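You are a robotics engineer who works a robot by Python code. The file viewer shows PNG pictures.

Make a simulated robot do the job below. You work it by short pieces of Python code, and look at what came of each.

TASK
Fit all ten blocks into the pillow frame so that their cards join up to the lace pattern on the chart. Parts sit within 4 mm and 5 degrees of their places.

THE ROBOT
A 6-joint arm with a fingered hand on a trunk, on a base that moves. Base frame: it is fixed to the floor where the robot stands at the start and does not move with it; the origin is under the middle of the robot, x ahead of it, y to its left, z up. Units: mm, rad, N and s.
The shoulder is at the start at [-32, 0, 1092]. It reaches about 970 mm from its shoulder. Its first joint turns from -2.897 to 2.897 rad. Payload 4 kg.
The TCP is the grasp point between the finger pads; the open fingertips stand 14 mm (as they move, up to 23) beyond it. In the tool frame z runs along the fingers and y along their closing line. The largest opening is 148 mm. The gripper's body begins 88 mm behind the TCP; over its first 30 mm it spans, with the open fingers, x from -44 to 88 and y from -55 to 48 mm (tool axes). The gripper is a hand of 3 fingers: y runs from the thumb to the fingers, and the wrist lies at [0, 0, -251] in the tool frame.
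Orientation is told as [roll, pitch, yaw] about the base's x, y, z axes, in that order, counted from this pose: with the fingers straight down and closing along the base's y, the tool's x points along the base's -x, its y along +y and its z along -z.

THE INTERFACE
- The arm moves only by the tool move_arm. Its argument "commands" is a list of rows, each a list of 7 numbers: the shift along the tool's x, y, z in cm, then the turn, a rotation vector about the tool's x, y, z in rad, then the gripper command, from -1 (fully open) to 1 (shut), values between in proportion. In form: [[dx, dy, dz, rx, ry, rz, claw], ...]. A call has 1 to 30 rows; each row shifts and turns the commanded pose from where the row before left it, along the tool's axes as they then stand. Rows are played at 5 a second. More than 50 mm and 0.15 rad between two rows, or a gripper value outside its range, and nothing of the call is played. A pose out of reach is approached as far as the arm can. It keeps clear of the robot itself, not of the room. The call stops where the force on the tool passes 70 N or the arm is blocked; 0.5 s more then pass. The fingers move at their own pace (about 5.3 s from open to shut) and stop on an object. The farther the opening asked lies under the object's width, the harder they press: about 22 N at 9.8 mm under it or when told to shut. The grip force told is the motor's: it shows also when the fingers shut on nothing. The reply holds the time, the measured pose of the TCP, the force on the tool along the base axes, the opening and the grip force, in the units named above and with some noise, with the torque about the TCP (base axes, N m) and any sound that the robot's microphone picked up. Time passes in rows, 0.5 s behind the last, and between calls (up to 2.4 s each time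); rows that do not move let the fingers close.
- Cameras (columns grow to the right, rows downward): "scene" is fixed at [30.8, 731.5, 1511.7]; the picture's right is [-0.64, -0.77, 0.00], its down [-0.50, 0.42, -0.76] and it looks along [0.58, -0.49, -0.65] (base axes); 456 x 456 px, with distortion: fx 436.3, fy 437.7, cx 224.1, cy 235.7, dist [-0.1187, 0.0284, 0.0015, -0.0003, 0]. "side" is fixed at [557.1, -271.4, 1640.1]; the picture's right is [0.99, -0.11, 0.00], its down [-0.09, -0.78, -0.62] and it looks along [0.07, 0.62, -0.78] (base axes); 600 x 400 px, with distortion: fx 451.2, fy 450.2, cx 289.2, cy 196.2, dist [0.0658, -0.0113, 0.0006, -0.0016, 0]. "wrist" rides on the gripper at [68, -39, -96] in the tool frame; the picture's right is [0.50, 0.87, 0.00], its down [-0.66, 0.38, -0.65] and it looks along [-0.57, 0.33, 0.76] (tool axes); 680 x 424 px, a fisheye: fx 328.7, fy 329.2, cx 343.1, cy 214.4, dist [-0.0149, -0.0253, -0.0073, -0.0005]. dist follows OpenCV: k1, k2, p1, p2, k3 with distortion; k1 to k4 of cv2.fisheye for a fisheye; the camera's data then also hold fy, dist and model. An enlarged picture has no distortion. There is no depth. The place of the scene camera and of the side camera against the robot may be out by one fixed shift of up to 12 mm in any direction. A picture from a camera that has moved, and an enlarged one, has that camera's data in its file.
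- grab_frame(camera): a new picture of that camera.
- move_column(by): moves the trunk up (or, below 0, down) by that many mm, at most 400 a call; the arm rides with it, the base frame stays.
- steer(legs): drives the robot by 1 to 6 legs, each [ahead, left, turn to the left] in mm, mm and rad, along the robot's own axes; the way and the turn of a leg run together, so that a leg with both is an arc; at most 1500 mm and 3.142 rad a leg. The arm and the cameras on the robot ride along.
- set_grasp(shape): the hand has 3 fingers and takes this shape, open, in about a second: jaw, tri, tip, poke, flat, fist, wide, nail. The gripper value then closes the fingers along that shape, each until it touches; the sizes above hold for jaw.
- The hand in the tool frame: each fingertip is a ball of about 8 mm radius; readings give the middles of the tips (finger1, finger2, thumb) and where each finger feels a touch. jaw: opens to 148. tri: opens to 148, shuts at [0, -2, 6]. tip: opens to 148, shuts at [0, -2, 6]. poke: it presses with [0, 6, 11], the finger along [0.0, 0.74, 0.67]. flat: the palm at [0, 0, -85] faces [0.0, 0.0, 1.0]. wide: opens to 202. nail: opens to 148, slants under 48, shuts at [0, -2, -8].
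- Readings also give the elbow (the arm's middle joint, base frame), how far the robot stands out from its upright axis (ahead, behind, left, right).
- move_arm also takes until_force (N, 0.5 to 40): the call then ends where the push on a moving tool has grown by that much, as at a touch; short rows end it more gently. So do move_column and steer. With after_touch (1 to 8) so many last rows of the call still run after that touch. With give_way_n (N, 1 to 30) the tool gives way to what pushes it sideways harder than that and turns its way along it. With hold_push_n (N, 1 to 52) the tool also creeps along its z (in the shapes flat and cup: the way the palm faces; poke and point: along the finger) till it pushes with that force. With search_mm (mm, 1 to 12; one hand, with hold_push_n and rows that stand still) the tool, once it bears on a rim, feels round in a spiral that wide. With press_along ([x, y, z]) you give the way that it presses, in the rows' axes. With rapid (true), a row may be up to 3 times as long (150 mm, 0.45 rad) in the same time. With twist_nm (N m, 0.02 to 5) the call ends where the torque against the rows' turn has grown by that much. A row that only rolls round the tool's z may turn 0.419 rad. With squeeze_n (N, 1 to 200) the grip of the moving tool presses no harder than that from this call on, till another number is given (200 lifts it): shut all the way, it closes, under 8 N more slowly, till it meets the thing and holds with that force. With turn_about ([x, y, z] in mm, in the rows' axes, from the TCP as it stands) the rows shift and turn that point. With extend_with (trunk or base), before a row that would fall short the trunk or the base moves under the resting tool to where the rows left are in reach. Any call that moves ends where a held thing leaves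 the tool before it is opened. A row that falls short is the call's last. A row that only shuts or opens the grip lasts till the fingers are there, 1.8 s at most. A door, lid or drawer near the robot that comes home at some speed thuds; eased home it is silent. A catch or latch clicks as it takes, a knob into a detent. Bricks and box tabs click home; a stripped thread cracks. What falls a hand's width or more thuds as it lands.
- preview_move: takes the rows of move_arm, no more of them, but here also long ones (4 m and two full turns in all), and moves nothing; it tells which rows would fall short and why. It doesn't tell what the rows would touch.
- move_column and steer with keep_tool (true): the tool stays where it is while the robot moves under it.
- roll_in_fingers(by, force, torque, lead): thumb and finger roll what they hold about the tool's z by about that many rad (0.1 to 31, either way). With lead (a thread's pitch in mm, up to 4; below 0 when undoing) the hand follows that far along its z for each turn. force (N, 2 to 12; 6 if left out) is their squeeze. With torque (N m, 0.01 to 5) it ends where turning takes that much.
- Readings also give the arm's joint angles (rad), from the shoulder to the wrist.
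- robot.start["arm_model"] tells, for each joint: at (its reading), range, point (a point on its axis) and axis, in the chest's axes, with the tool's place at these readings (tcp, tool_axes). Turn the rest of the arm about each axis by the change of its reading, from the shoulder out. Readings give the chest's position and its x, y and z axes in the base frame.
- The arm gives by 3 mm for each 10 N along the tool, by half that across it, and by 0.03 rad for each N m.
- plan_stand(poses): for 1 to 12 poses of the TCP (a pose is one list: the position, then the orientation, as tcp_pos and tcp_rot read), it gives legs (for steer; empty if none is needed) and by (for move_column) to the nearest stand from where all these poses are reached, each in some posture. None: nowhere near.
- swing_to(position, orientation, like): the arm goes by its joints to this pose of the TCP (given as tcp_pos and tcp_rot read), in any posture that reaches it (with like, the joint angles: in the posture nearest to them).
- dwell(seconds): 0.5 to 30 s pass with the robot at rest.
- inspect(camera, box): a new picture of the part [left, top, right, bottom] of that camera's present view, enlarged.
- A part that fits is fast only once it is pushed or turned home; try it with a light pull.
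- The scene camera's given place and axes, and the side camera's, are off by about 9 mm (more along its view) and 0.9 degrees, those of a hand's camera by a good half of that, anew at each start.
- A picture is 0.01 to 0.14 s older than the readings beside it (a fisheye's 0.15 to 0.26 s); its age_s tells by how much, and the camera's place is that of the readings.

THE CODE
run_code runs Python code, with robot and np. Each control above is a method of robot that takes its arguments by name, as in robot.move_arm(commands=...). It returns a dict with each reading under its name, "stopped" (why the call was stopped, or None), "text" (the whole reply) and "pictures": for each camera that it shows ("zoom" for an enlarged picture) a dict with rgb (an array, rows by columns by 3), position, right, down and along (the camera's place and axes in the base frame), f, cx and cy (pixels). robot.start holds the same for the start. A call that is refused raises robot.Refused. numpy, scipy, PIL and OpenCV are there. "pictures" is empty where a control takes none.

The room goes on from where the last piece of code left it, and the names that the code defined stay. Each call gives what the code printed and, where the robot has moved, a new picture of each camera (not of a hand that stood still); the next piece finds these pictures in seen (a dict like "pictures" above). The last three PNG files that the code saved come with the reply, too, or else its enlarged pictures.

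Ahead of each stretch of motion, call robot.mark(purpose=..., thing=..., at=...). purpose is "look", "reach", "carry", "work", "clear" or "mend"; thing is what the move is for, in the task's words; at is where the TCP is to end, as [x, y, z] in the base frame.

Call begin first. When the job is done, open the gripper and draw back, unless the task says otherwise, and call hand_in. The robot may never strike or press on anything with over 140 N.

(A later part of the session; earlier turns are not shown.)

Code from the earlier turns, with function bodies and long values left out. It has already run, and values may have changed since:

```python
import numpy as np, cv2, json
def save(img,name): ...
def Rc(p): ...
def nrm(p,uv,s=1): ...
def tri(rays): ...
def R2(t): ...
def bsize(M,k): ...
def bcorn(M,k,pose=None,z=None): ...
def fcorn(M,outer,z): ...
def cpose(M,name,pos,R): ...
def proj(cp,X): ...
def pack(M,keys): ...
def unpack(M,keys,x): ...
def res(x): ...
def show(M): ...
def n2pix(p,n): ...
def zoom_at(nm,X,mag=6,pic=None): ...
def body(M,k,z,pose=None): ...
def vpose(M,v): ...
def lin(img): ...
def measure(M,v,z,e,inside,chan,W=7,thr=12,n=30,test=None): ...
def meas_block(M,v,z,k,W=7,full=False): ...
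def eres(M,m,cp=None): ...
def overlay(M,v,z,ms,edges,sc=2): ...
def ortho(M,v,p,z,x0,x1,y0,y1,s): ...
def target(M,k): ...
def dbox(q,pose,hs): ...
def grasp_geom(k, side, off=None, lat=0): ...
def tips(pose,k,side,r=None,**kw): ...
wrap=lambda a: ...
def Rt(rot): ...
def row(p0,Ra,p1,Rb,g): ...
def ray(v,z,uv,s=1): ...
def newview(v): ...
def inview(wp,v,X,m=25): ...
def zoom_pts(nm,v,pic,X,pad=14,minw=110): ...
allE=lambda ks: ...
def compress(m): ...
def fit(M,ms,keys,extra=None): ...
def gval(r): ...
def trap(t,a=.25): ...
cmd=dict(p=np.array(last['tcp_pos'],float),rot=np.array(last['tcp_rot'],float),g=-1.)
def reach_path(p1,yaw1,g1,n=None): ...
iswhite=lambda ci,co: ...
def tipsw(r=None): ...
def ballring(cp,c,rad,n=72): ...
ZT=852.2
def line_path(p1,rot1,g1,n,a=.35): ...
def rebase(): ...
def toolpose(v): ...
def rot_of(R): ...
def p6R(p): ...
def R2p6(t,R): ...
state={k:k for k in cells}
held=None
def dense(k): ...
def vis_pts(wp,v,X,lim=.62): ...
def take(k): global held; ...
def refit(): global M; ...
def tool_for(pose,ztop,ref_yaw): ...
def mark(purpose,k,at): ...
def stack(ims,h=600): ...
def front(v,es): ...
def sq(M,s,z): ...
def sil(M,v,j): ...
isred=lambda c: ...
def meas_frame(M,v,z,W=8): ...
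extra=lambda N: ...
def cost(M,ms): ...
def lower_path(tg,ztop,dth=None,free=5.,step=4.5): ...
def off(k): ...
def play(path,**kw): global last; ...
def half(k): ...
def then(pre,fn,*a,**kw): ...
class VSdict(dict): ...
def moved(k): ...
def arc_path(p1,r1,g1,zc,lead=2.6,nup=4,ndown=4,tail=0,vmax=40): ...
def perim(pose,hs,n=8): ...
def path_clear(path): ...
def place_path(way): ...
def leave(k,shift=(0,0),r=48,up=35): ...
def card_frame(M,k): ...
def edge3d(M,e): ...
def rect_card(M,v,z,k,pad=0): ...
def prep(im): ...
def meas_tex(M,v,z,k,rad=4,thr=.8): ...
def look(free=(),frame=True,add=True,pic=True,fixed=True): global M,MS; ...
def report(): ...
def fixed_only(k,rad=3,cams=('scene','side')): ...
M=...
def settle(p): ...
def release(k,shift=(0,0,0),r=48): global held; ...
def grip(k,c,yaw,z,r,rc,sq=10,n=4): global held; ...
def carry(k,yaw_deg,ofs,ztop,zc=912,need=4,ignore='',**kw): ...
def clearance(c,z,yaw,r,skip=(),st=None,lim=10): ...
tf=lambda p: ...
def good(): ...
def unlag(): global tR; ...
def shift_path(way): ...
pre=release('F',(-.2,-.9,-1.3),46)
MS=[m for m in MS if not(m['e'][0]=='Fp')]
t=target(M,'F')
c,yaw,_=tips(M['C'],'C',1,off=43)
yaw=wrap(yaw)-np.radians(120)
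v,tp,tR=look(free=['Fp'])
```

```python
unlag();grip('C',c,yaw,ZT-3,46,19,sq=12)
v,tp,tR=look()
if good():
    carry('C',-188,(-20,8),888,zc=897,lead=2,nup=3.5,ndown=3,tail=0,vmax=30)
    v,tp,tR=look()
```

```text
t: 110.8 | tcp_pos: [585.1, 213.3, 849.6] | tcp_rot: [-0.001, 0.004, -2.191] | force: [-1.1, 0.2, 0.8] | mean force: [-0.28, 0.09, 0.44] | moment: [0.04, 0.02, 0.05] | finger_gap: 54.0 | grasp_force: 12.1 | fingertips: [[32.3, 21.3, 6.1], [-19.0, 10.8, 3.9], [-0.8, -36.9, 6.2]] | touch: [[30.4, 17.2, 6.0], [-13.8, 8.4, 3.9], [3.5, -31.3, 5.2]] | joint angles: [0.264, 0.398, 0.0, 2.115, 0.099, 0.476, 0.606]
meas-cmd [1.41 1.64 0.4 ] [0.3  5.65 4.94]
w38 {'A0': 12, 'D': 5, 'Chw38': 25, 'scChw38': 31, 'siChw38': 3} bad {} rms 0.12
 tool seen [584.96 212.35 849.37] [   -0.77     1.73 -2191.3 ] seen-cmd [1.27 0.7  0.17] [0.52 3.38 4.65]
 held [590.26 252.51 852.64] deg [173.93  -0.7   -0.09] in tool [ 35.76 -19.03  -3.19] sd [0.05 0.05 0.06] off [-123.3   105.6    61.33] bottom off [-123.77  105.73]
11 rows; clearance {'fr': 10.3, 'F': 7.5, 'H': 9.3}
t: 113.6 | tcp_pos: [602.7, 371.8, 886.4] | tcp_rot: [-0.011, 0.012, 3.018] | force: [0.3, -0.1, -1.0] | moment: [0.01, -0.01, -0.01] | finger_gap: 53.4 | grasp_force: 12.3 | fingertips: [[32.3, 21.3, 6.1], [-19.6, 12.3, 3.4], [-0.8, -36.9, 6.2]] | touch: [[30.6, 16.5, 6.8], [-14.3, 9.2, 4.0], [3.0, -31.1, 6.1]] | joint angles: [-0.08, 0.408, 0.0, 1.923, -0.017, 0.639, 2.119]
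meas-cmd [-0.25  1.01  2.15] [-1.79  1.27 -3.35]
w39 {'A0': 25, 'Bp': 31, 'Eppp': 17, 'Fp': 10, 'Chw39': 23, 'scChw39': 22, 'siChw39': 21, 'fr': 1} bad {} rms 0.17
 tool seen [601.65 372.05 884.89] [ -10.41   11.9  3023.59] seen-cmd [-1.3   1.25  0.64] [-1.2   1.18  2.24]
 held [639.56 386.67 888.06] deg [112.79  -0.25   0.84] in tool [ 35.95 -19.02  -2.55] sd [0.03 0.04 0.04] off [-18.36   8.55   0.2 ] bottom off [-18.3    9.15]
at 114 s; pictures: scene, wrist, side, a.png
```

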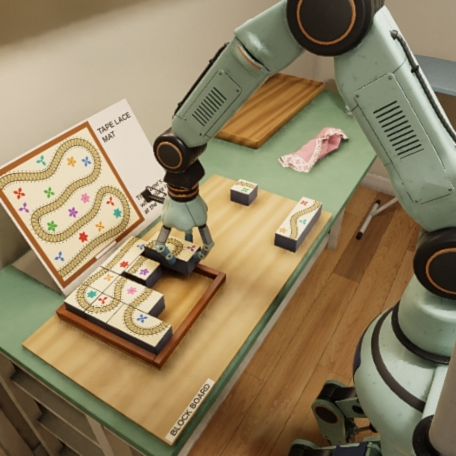

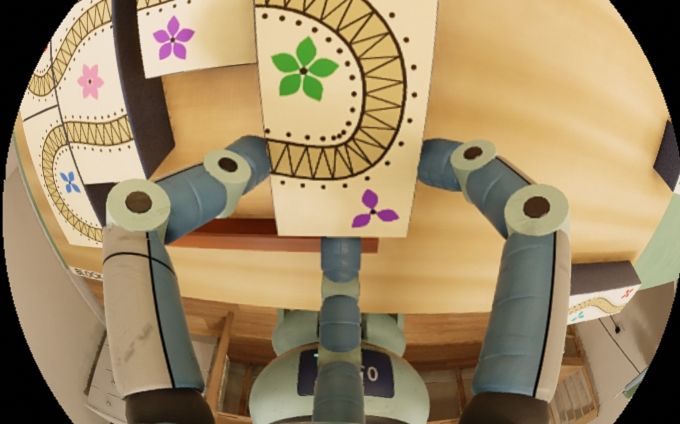

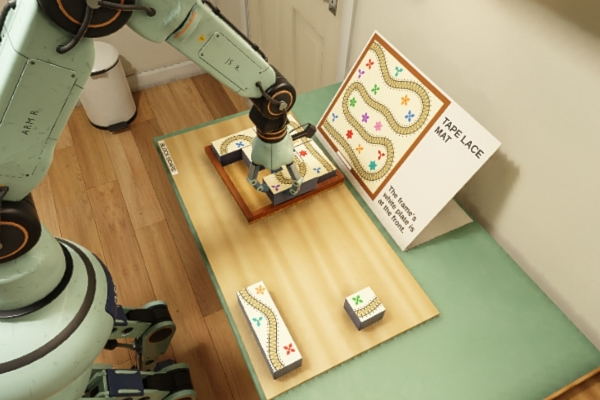

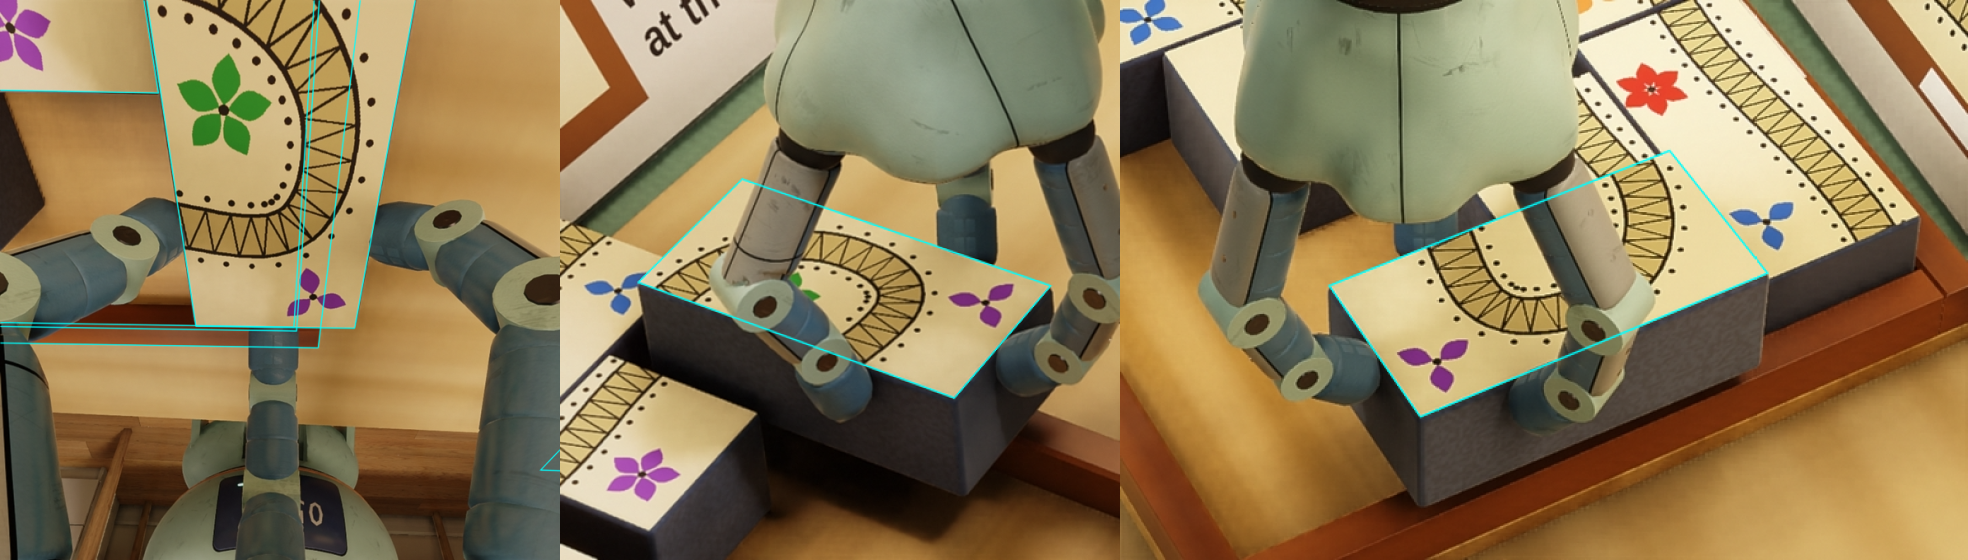

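```python
unlag_=None
play(settle(place_path([(-16.8,6.5,884),(-14,4.5,881.5),(-10,3.5,881),(-6,3,881),(-2.2,2.6,881),(.9,2.4,880.5)])),until_force=4)
M['Fpp']=M['Fp'].copy();state['F']='Fpp';M['Fpp'][:2]=t[:2]+R2(t[2])@[1,-.4]
v,tp,tR=look(free=[moved('E'),'Fpp'])
```

```text
t: 115.2 | tcp_pos: [602.2, 390.7, 877.8] | tcp_rot: [-0.018, 0.026, 3.019] | force: [0.0, 0.1, -0.1] | moment: [-0.01, 0.0, -0.02] | finger_gap: 53.1 | grasp_force: 12.1 | fingertips: [[32.3, 21.3, 6.1], [-18.4, 11.8, 4.3], [-0.2, -35.5, 6.2]] | touch: [[29.7, 17.6, 6.1], [-13.8, 9.0, 5.5], [2.7, -31.9, 5.8]] | joint angles: [-0.119, 0.431, 0.0, 1.911, -0.033, 0.611, 2.171]
meas-cmd [ 0.98 -0.38  1.73] [-2.79  1.3   1.23]
w40 {'Bp': 29, 'Epppp': 25, 'Fpp': 14, 'Chw40': 22, 'scEpppp': 30, 'scFpp': 15, 'scChw40': 22, 'siEpppp': 2, 'siFpp': 6, 'siChw40': 21, 'fr': 1} bad {'Bp': 1, 'Epppp': 1, 'Chw40': 1, 'fr': 1} rms 0.47
 tool seen [601.67 391.1  876.35] [  -8.21   25.25 3021.59] seen-cmd [0.45 0.02 0.28] [6.99 0.55 3.82]
 held [639.55 405.71 880.79] deg [112.82   0.13  -0.62] in tool [ 35.96 -19.07  -3.37] sd [0.04 0.04 0.05] off [-0.78  1.24  0.22] bottom off [-0.87  0.81]
  Epppp [596.97 512.87] 112.58 off [ 1.08 -0.62 -0.02]
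  Fpp [645.93 468.89] 112.79 off [-1.63 -0.56  0.19]
at 115 s; pictures: scene, wrist, side, a.png
```

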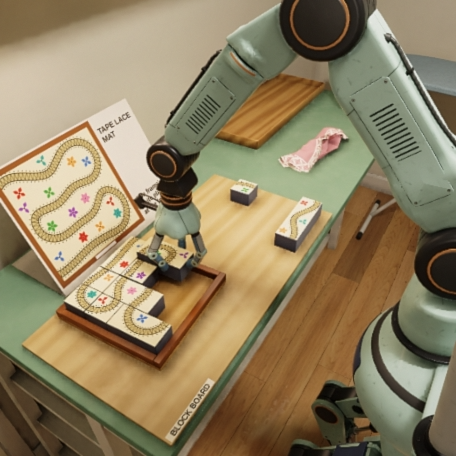

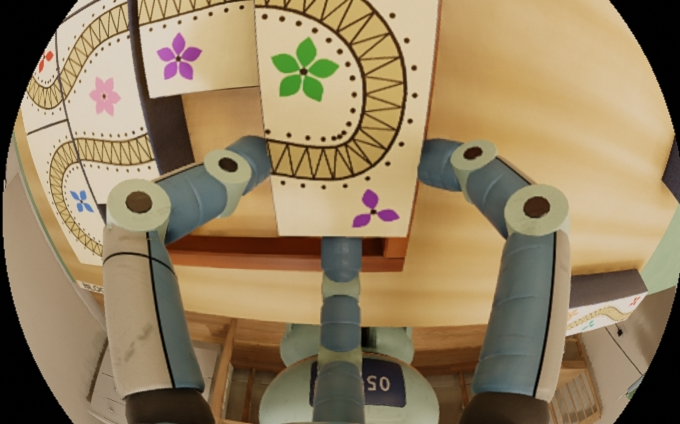

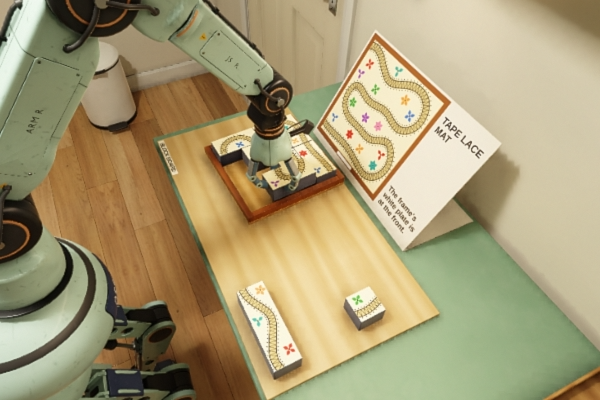

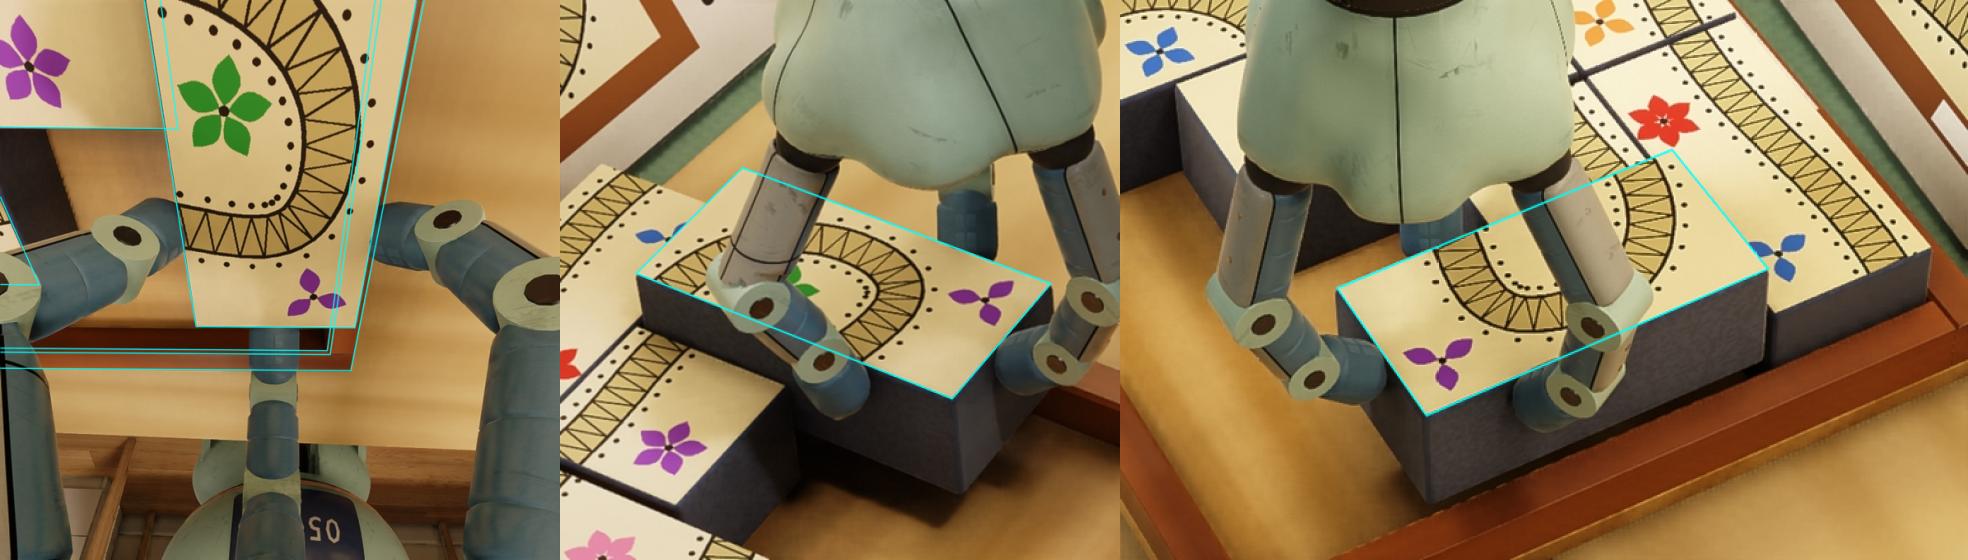

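```python
play(settle(place_path([(.7,1.1,879.5),(1,1,876),(.6,.7,871),(-.4,.2,865.5),(-1.2,-.3,860.4)])),until_force=5)
v,tp,tR=look(free=[moved('F')])
```

```text
t: 116.8 | tcp_pos: [602.4, 391.5, 858.0] | tcp_rot: [-0.015, 0.013, 3.014] | force: [-0.2, 2.6, -0.1] | moment: [-0.02, 0.03, 0.02] | finger_gap: 53.1 | grasp_force: 12.1 | fingertips: [[32.3, 21.3, 6.1], [-18.4, 11.8, 4.3], [-0.2, -35.5, 6.2]] | touch: [[29.5, 17.1, 6.3], [-13.0, 9.2, 4.8], [2.7, -32.8, 6.0]] | joint angles: [-0.115, 0.478, 0.0, 1.901, -0.024, 0.585, 2.168]
meas-cmd [-0.3   0.07  1.87] [-3.29 -1.26  0.02]
w41 {'A0': 4, 'Bp': 31, 'Epppp': 19, 'Fppp': 16, 'Chw41': 23, 'scFppp': 16, 'scChw41': 22, 'siFppp': 8, 'siChw41': 22, 'fr': 2} bad {} rms 0.24
 tool seen [602.59 391.99 856.57] [ -13.67   14.39 3012.53] seen-cmd [-0.11  0.57  0.44] [-1.95  0.13 -1.45]
 held [640.58 406.32 860.3 ] deg [112.62   0.26   0.01] in tool [ 35.88 -19.14  -2.95] sd [0.03 0.03 0.04] off [-0.62  0.05  0.03] bottom off [-0.45 -0.01]
  Fppp [644.99 470.83] 112.2 off [ 0.53 -0.44 -0.4 ]
at 117 s; pictures: scene, wrist, side, a.png
```

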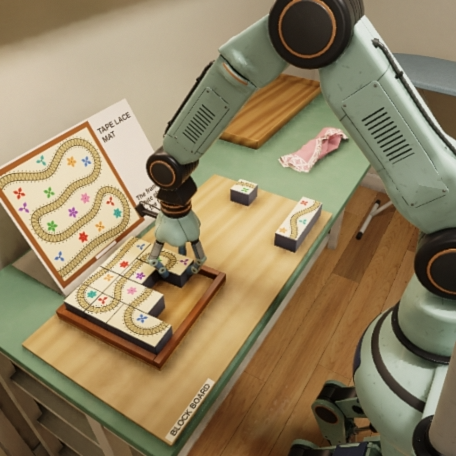

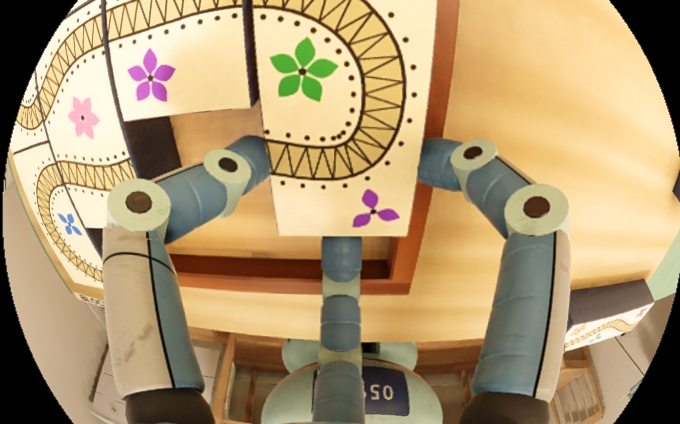

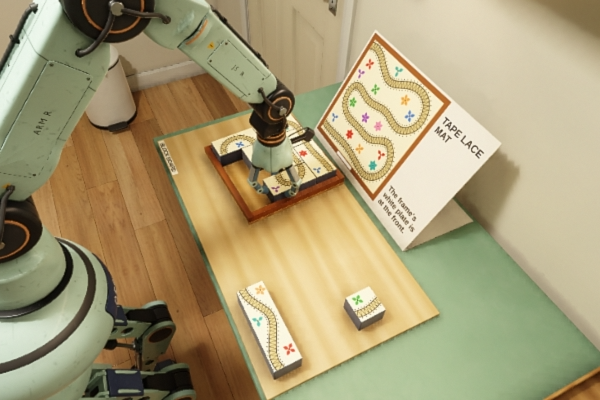

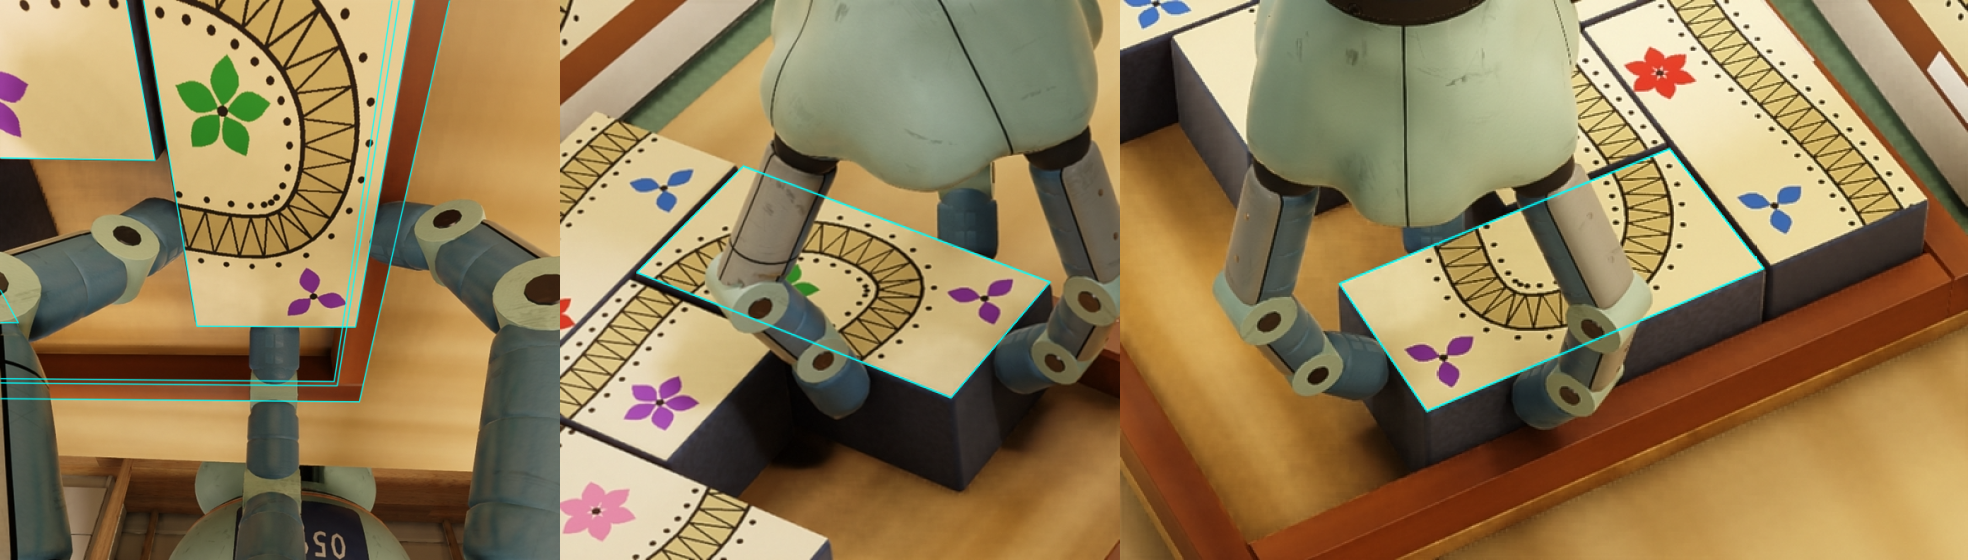

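```python
cmd['p']=tp.copy();leave('C',(0,0,0),45)
c,yaw,_=tips(M['A0'],'A',3);yaw=wrap(yaw)-np.radians(240);print(np.degrees(yaw),grasp_geom('A',3),clearance(c,ZT-3,yaw,56))
mark('reach','A',[*c,ZT-3])
play(settle(arc_path([*c,ZT+28],[0,0,yaw],gval(56),897,lead=0,nup=3,ndown=4)))
v,tp,tR=look(free=[moved('E'),moved('F'),'Cp'])
```

```text
t: 118.6 | tcp_pos: [605.7, 392.5, 891.5] | tcp_rot: [-0.017, 0.015, 3.012] | force: [0.1, 1.4, -0.5] | moment: [0.01, 0.0, 0.01] | finger_gap: 74.4 | grasp_force: 0.2 | fingertips: [[38.4, 22.9, 5.8], [-37.5, 23.4, 6.0], [-0.6, -45.2, 5.8]] | joint angles: [-0.115, 0.414, 0.0, 1.888, -0.023, 0.66, 2.168]
meas-cmd [ 3.11  0.51 -0.07] [-5.29  0.74 -1.98]
-129.7663998666184 (array([ 0.  , 11.92]), np.float64(47.678664728350064), np.float64(47.678664728350064)) {'A': 3.9}
t: 121.4 | tcp_pos: [550.8, 61.2, 881.1] | tcp_rot: [-0.003, 0.005, -2.267] | force: [0.5, -0.5, -0.4] | moment: [0.03, 0.02, 0.0] | finger_gap: 96.0 | grasp_force: 0.0 | fingertips: [[48.2, 28.2, 6.5], [-48.1, 28.2, 6.0], [0.3, -55.4, 5.4]] | joint angles: [0.653, 0.33, 0.0, 2.164, 0.197, 0.532, 0.213]
meas-cmd [ 0.68 -0.35  0.9 ] [-3.    5.   -2.15]
w42 {'A0': 32, 'scEppppp': 30, 'scFpppp': 16, 'scCp': 32, 'siEppppp': 30, 'siFpppp': 16, 'siCp': 32} bad {} rms 0.13
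 tool seen [551.64  61.61 879.87] [   -0.21     3.84 -2269.29] seen-cmd [ 1.53  0.06 -0.33] [-0.21  3.84 -4.44]
  Eppppp [597.13 512.59] 112.54 off [ 0.76 -0.67 -0.05]
  Fpppp [645.08 470.7 ] 112.17 off [ 0.37 -0.48 -0.42]
  Cp [640.79 406.49] 112.64 off [-0.54 -0.2   0.04]
at 121 s; pictures: scene, wrist, side, a.png
```

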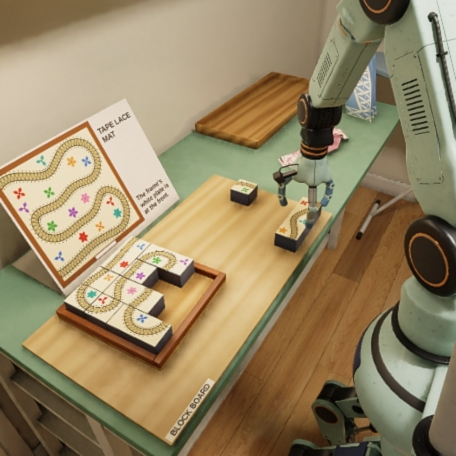

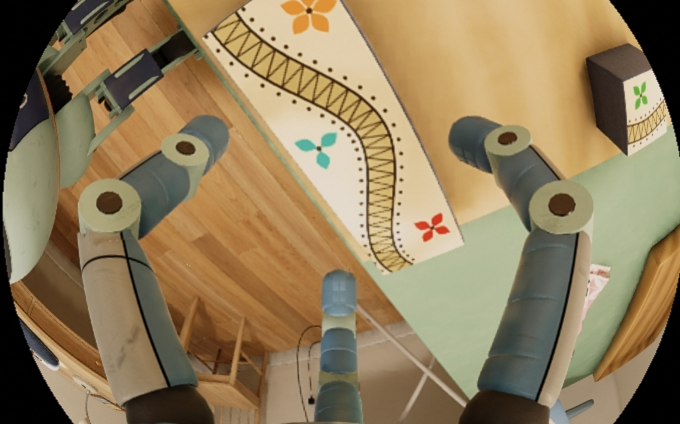

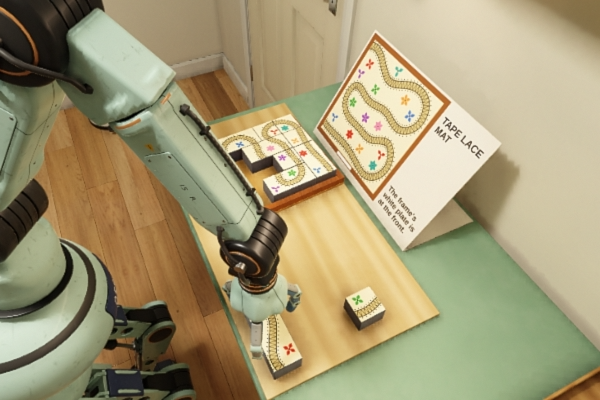

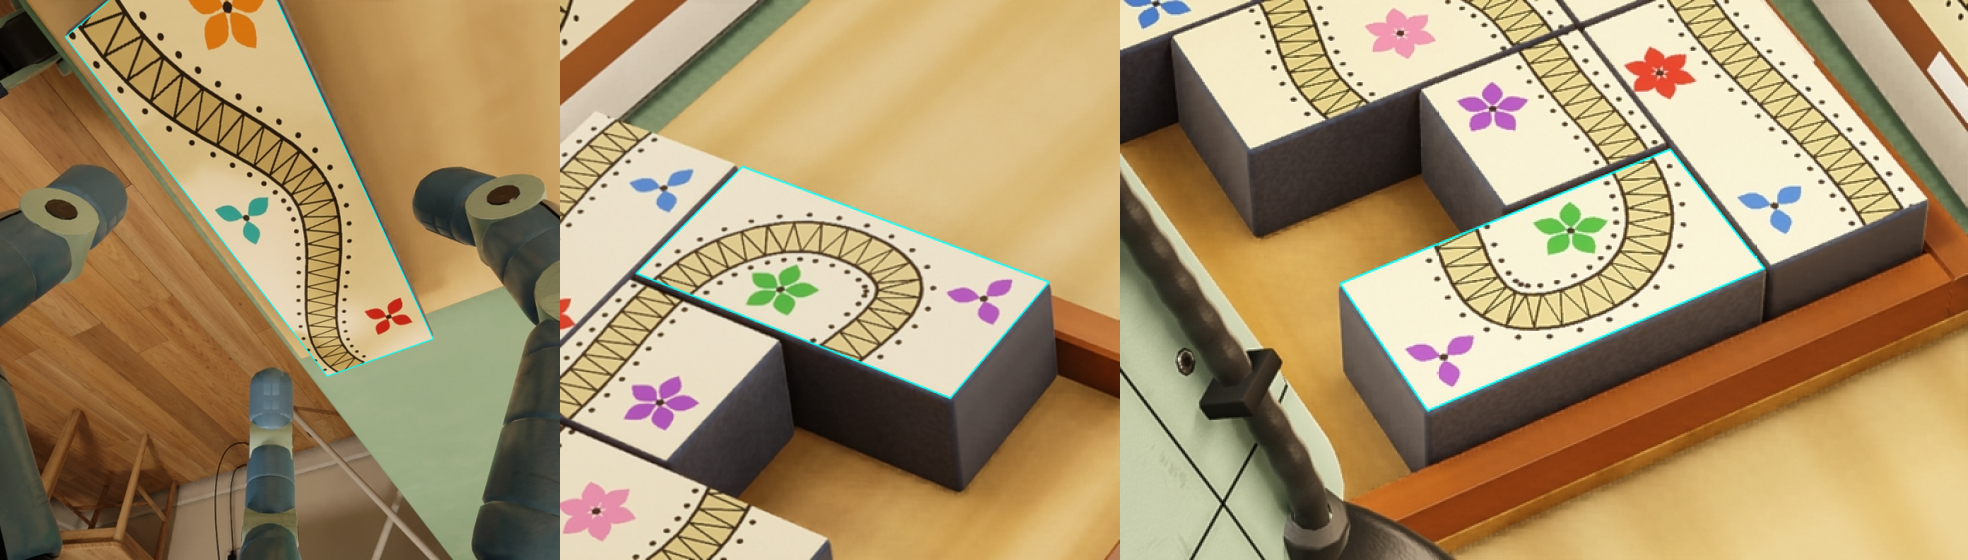

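```python
grip('A',c,yaw,ZT-4,56,39,sq=10)
v,tp,tR=look()
```

```text
t: 124.0 | tcp_pos: [549.9, 60.9, 848.5] | tcp_rot: [-0.002, 0.001, -2.258] | force: [0.0, 0.3, 0.8] | mean force: [-0.2, -0.01, -0.07] | moment: [0.01, 0.01, 0.04] | finger_gap: 67.3 | grasp_force: 9.8 | fingertips: [[41.1, 23.8, 6.0], [-34.8, 17.8, 5.1], [0.1, -38.8, 5.3]] | touch: [[35.9, 20.9, 6.3], [-29.1, 20.2, 5.3], [4.6, -35.4, 5.1]] | joint angles: [0.648, 0.401, 0.0, 2.173, 0.225, 0.452, 0.178]
meas-cmd [-0.22 -0.65  0.3 ] [-2.21  4.84  2.41]
w43 {'Ahw43': 32, 'scAhw43': 26, 'siAhw43': 15} bad {} rms 0.15
 tool seen [550.39  59.2  848.4 ] [   -0.38     0.58 -2249.54] seen-cmd [ 0.27 -2.35  0.2 ] [-0.59  4.43 10.87]
 held [561.93  66.32 852.54] deg [109.75  -0.29   0.47] in tool [12.79  4.51 -4.14] sd [0.05 0.06 0.06] off [-341.02  118.22   -2.84] bottom off [-341.08  118.6 ]
at 124 s; pictures: scene, wrist, side, a.png
```

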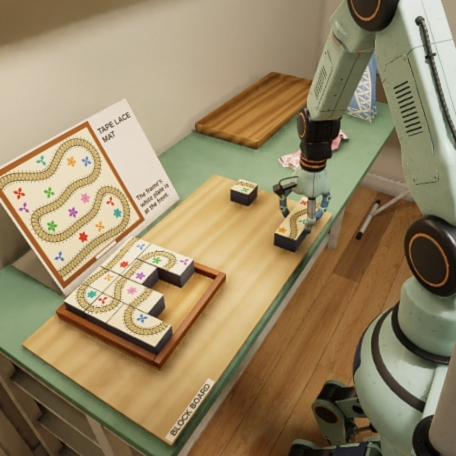

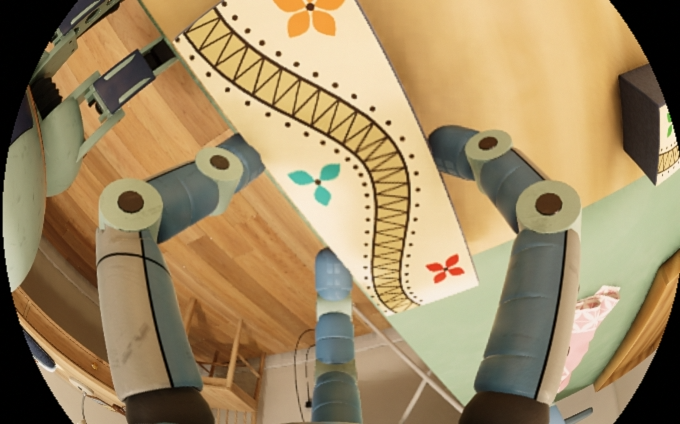

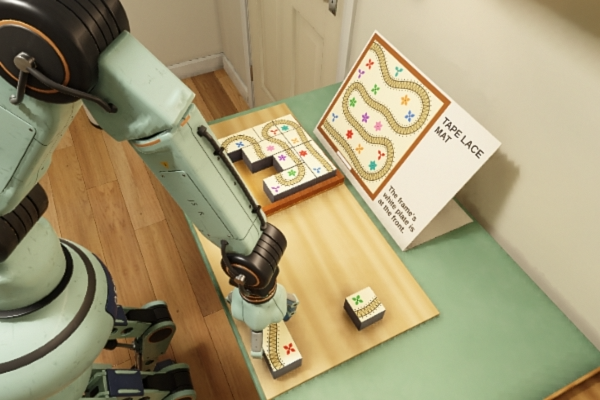

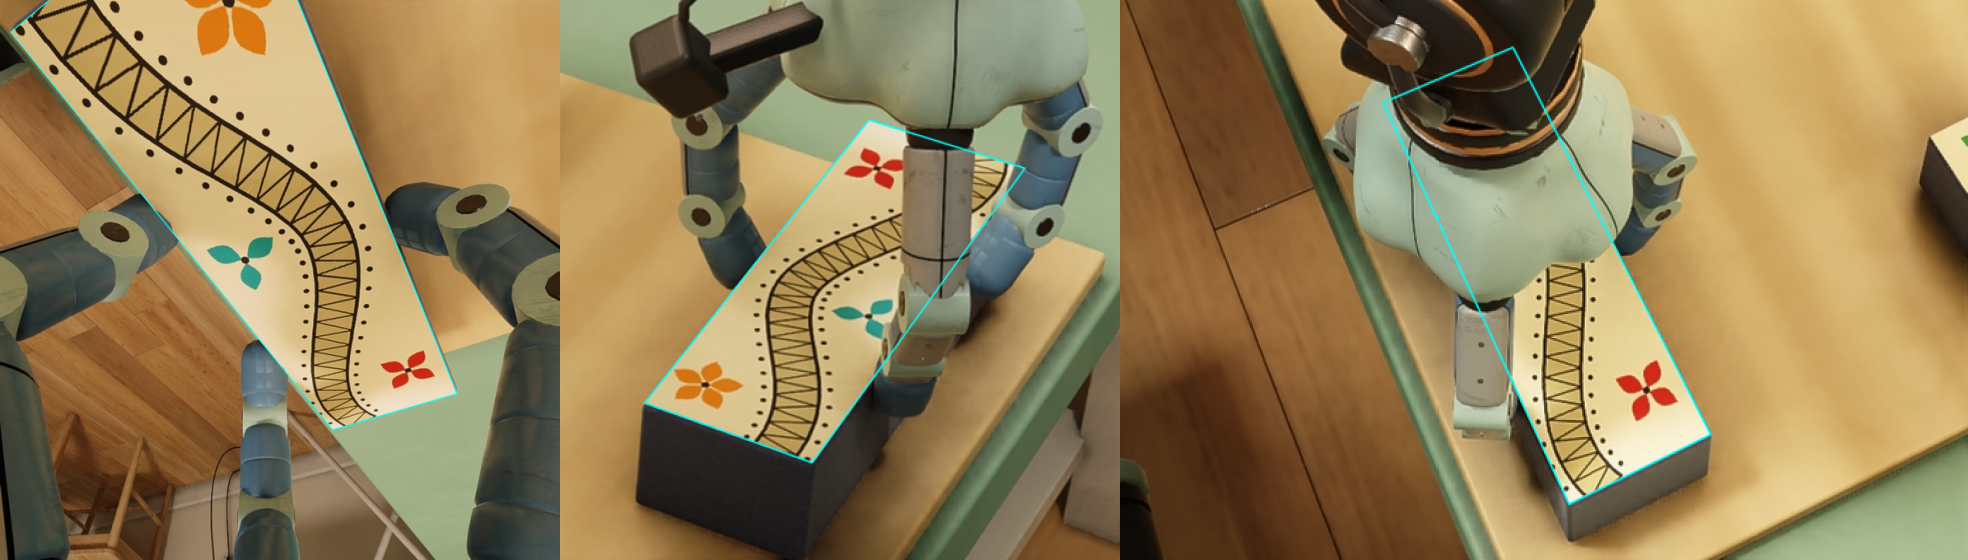

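```python
cmd['g']=gval(35)
carry('A',-128,(-8,8),888,zc=897,lead=2,nup=4,ndown=3,tail=0,vmax=36)
v,tp,tR=look()
```

```text
16 rows; clearance {'fr': 10.3, 'C': 9.4, 'E': 9.8, 'B': 9.8}
t: 127.5 | tcp_pos: [524.1, 410.9, 884.6] | tcp_rot: [0.003, 0.01, -2.197] | force: [0.5, 0.8, -1.1] | moment: [-0.05, -0.01, 0.04] | finger_gap: 66.9 | grasp_force: 9.9 | fingertips: [[41.1, 23.8, 6.0], [-31.8, 15.3, 5.8], [0.1, -38.8, 5.3]] | touch: [[37.3, 20.6, 5.2], [-27.3, 17.4, 4.8], [5.4, -36.1, 5.4]] | joint angles: [-0.241, 0.326, 0.0, 2.1, -0.07, 0.552, 1.258]
meas-cmd [-0.5   2.43  0.87] [0.22 0.35 2.92]
w44 {'Cp': 19, 'Fpppp': 16, 'Ahw44': 31, 'scAhw44': 17, 'siAhw44': 20} bad {'Cp': 1, 'scAhw44': 6, 'siAhw44': 3} rms 0.45
 tool seen [524.83 408.93 882.98] [   15.65     6.21 -2208.13] seen-cmd [ 0.23  0.47 -0.74] [12.87 -3.44 -8.22]
 held [536.56 417.15 887.29] deg [112.73  -1.2   -0.39] in tool [13.61  4.6  -4.15] sd [0.05 0.05 0.08] off [-7.37  6.85  0.13] bottom off [-8.24  6.92]
at 128 s; pictures: scene, wrist, side, a.png
```

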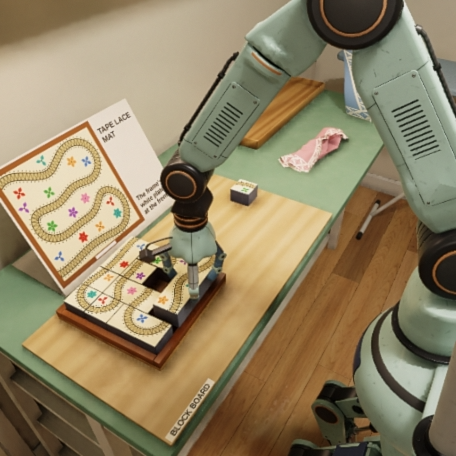

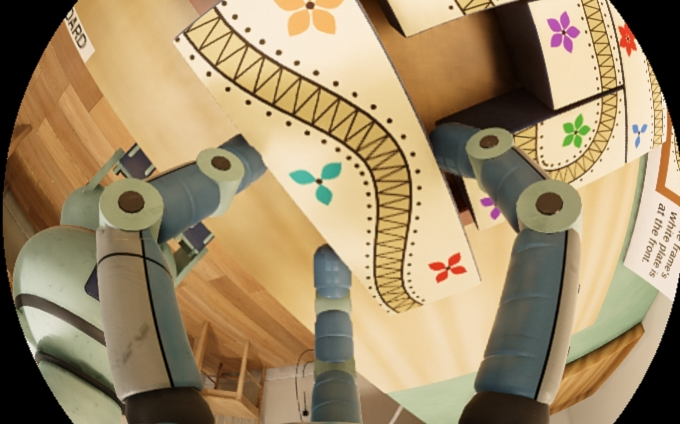

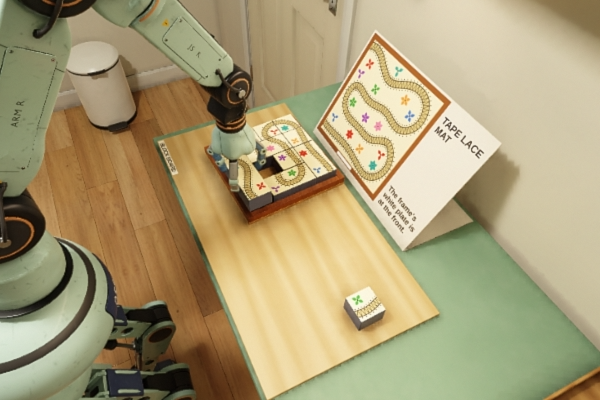

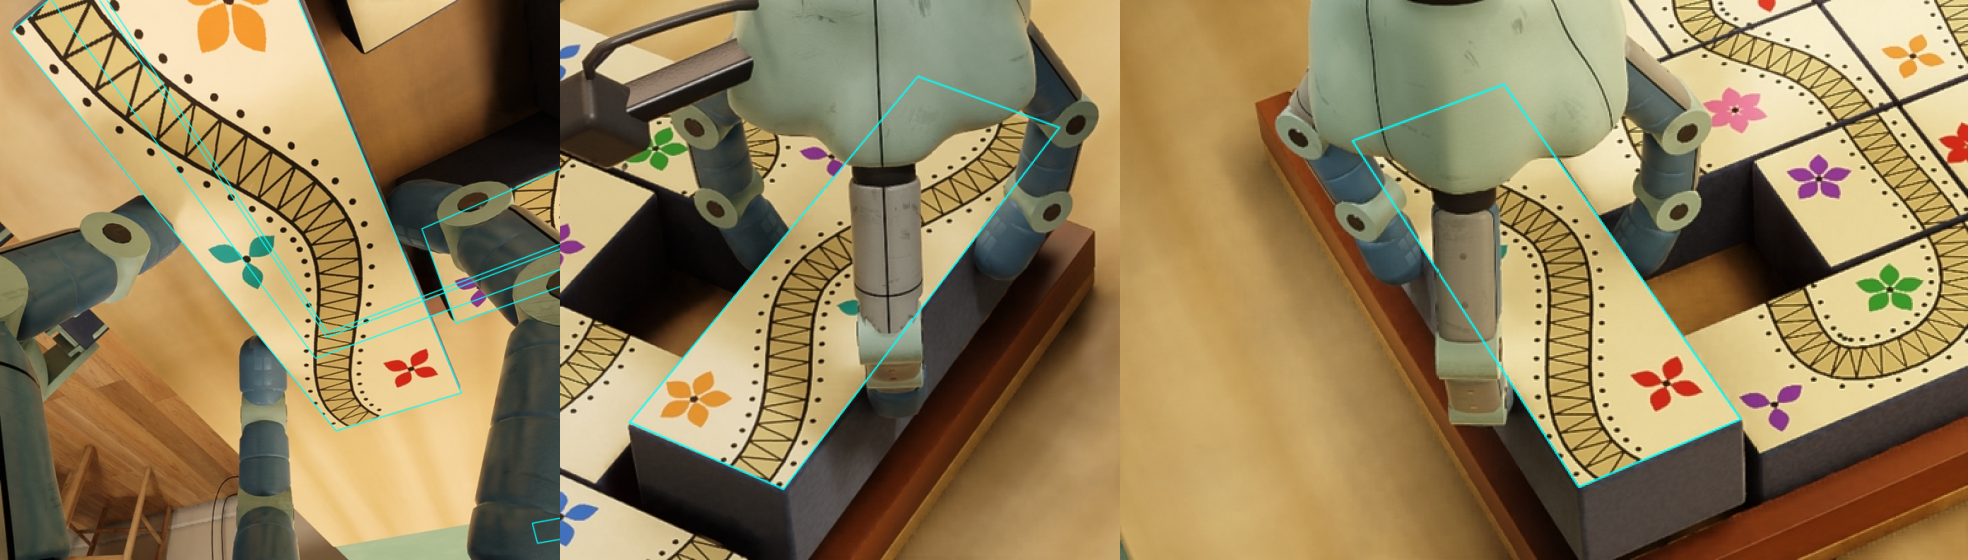

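```python
def from_fixed():
    global tp,tR
    hk=held['key'];pj=fixed_only(hk);M[hk]=pj;tR=p6R(pj)@held['R'].T;tp=pj[[0,1,3]]-tR@held['t']
from_fixed()
play(settle(place_path([(-4,3.6,884.5),(-.6,.6,882),(.9,-.4,879.5),(.9,-.4,875),(.6,-.2,870),(.2,.2,865),(0,.6,860.4)])),until_force=5)
v,tp,tR=look();from_fixed()
```

```text
Ahw44 46 rms 0.11 off [-6.44  6.85  0.61] [887.11] [-0.41  0.18]
t: 129.5 | tcp_pos: [527.7, 419.0, 857.2] | tcp_rot: [0.003, 0.022, -2.209] | force: [0.6, -0.5, -0.6] | moment: [0.0, -0.03, -0.04] | finger_gap: 66.8 | grasp_force: 9.9 | fingertips: [[41.1, 23.8, 6.0], [-31.8, 15.3, 5.8], [0.1, -38.8, 5.3]] | touch: [[36.6, 20.0, 6.4], [-27.0, 18.5, 4.7], [5.3, -36.4, 4.5]] | joint angles: [-0.25, 0.394, 0.0, 2.087, -0.075, 0.487, 1.283]
meas-cmd [-0.13  2.03  0.28] [1.89 4.72 1.67]
w45 {'Cp': 8, 'Eppppp': 8, 'Fpppp': 16, 'Ahw45': 32, 'scAhw45': 23, 'siAhw45': 23, 'fr': 1} bad {'Cp': 7} rms 0.20
 tool seen [527.74 418.88 855.91] [    5.41    19.04 -2206.47] seen-cmd [-0.08  1.92 -1.01] [4.29 1.75 4.2 ]
 held [539.79 426.99 860.48] deg [112.97   0.25  -0.06] in tool [13.75  4.9  -4.28] sd [0.04 0.04 0.05] off [0.47 0.09 0.38] bottom off [ 0.62 -0.01]
Ahw45 46 rms 0.09 off [0.41 0.03 0.33] [860.48] [ 0.28 -0.22]
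at 130 s; pictures: scene, wrist, side, a.png
```

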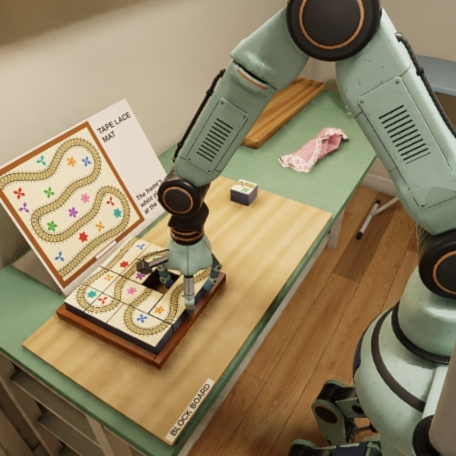

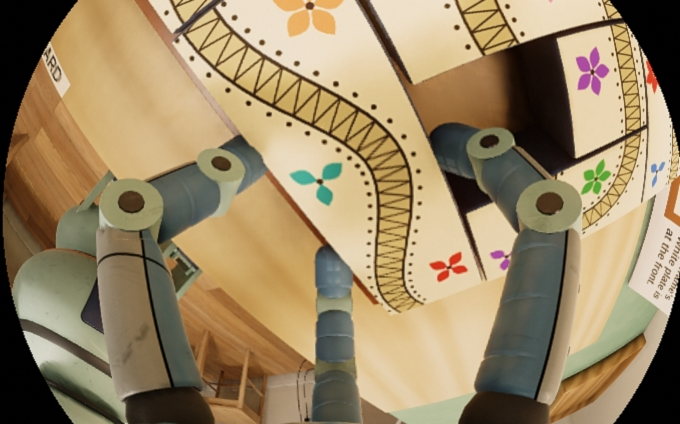

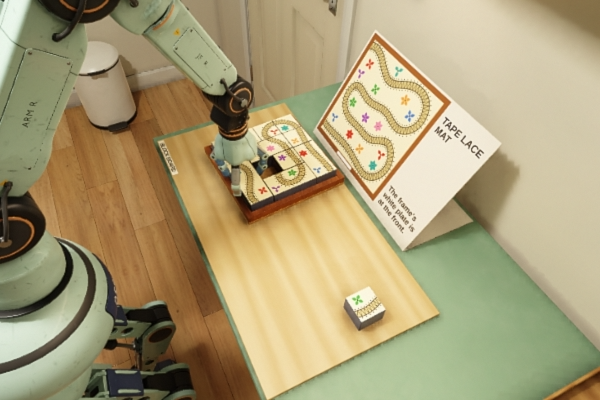

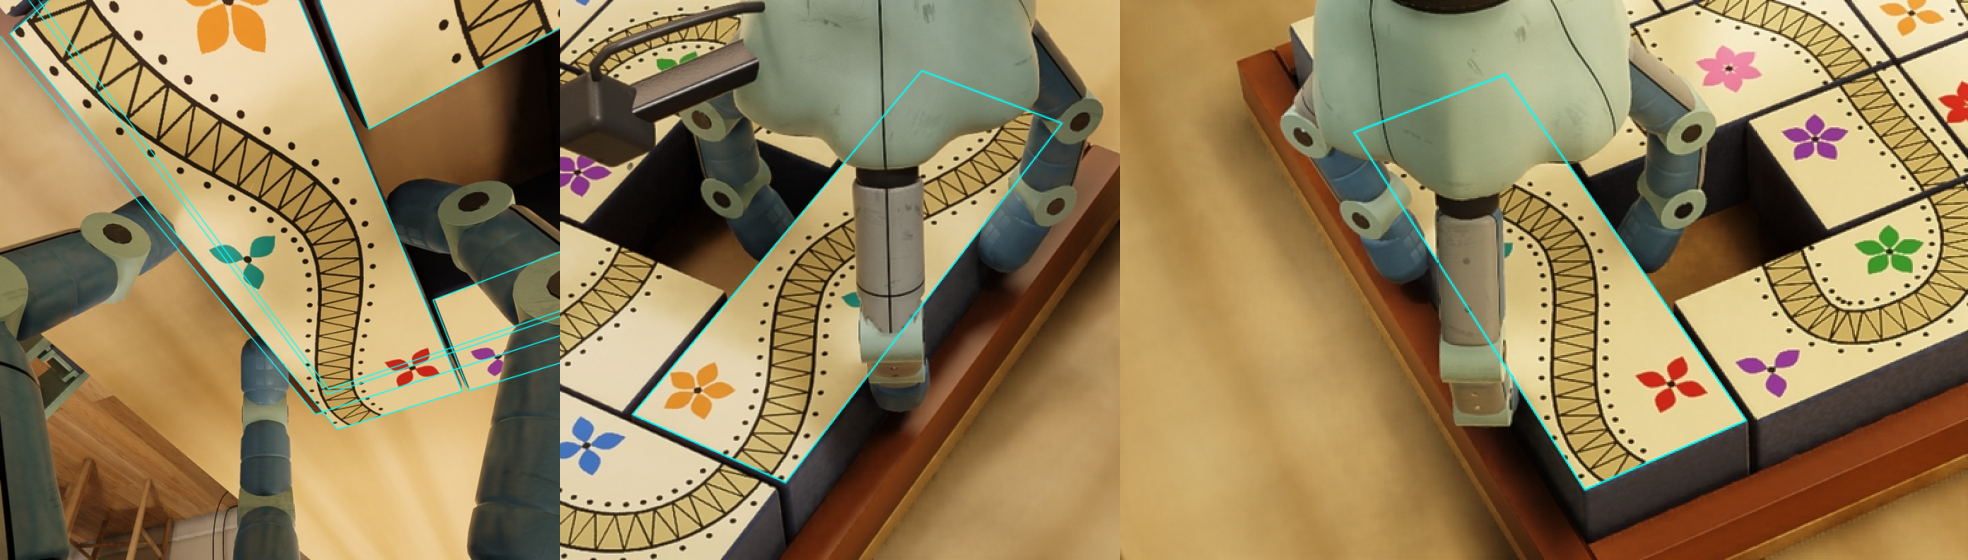

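```python
cmd['p']=tp.copy();mark('clear','A',cmd['p']+[0,0,35])
pre=release('A',(-.2,.9,-.3),55);pre=[(p,r+[0,0,-.004],g) for p,r,g in pre]
play(then(pre,line_path,pre[-1][0]+[0,0,35],pre[-1][1],gval(55),3))
c,yaw,_=tips(M['D'],'D',1,off=5);yaw=wrap(yaw);print(np.degrees(yaw))
mark('reach','D',[*c,ZT])
play(settle(arc_path([*c,ZT+28],[0,0,yaw],gval(47),897,lead=0,nup=3,ndown=4)))
v,tp,tR=look(free=[moved('E'),moved('F'),moved('C'),'Ap'])
```

```text
t: 131.8 | tcp_pos: [525.7, 417.8, 894.5] | tcp_rot: [0.002, 0.021, -2.217] | force: [-0.7, 0.0, -0.5] | moment: [0.02, -0.02, -0.02] | finger_gap: 94.4 | grasp_force: 0.1 | fingertips: [[48.2, 27.6, 6.3], [-47.0, 26.6, 6.8], [-0.3, -54.8, 6.8]] | joint angles: [-0.253, 0.309, 0.0, 2.087, -0.066, 0.571, 1.286]
meas-cmd [-1.38 -0.54  3.93] [ 0.89  3.72 -2.33]
-158.7525886287393
t: 135.4 | tcp_pos: [745.6, 85.0, 881.3] | tcp_rot: [0.001, 0.004, -2.769] | force: [0.4, 0.5, -0.4] | moment: [0.04, -0.01, 0.0] | finger_gap: 76.9 | grasp_force: 0.0 | fingertips: [[40.4, 22.4, 6.0], [-39.3, 23.2, 5.7], [0.1, -46.4, 6.3]] | joint angles: [0.506, 0.667, 0.0, 1.459, 0.099, 0.878, 0.967]
meas-cmd [-1.05 -3.5   1.1 ] [1.   4.   1.76]
w46 {'D': 16, 'scEpppppp': 30, 'scFppppp': 16, 'scCpp': 32, 'scAp': 32, 'siEpppppp': 1, 'siCpp': 9, 'siAp': 32} bad {} rms 0.12
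 tool seen [744.49  85.26 881.04] [    2.69     0.47 -2768.65] seen-cmd [-2.15 -3.24  0.84] [2.69 0.47 2.11]
  Epppppp [597.1  512.63] 112.54 off [ 0.8  -0.65 -0.05]
  Fppppp [645.08 470.71] 112.17 off [ 0.38 -0.49 -0.42]
  Cpp [641.38 406.86] 112.74 off [-0.42 -0.9   0.14]
  Ap [539.28 427.06] 112.64 off [0.74 0.53 0.05]
at 135 s; pictures: scene, wrist, side, a.png
```

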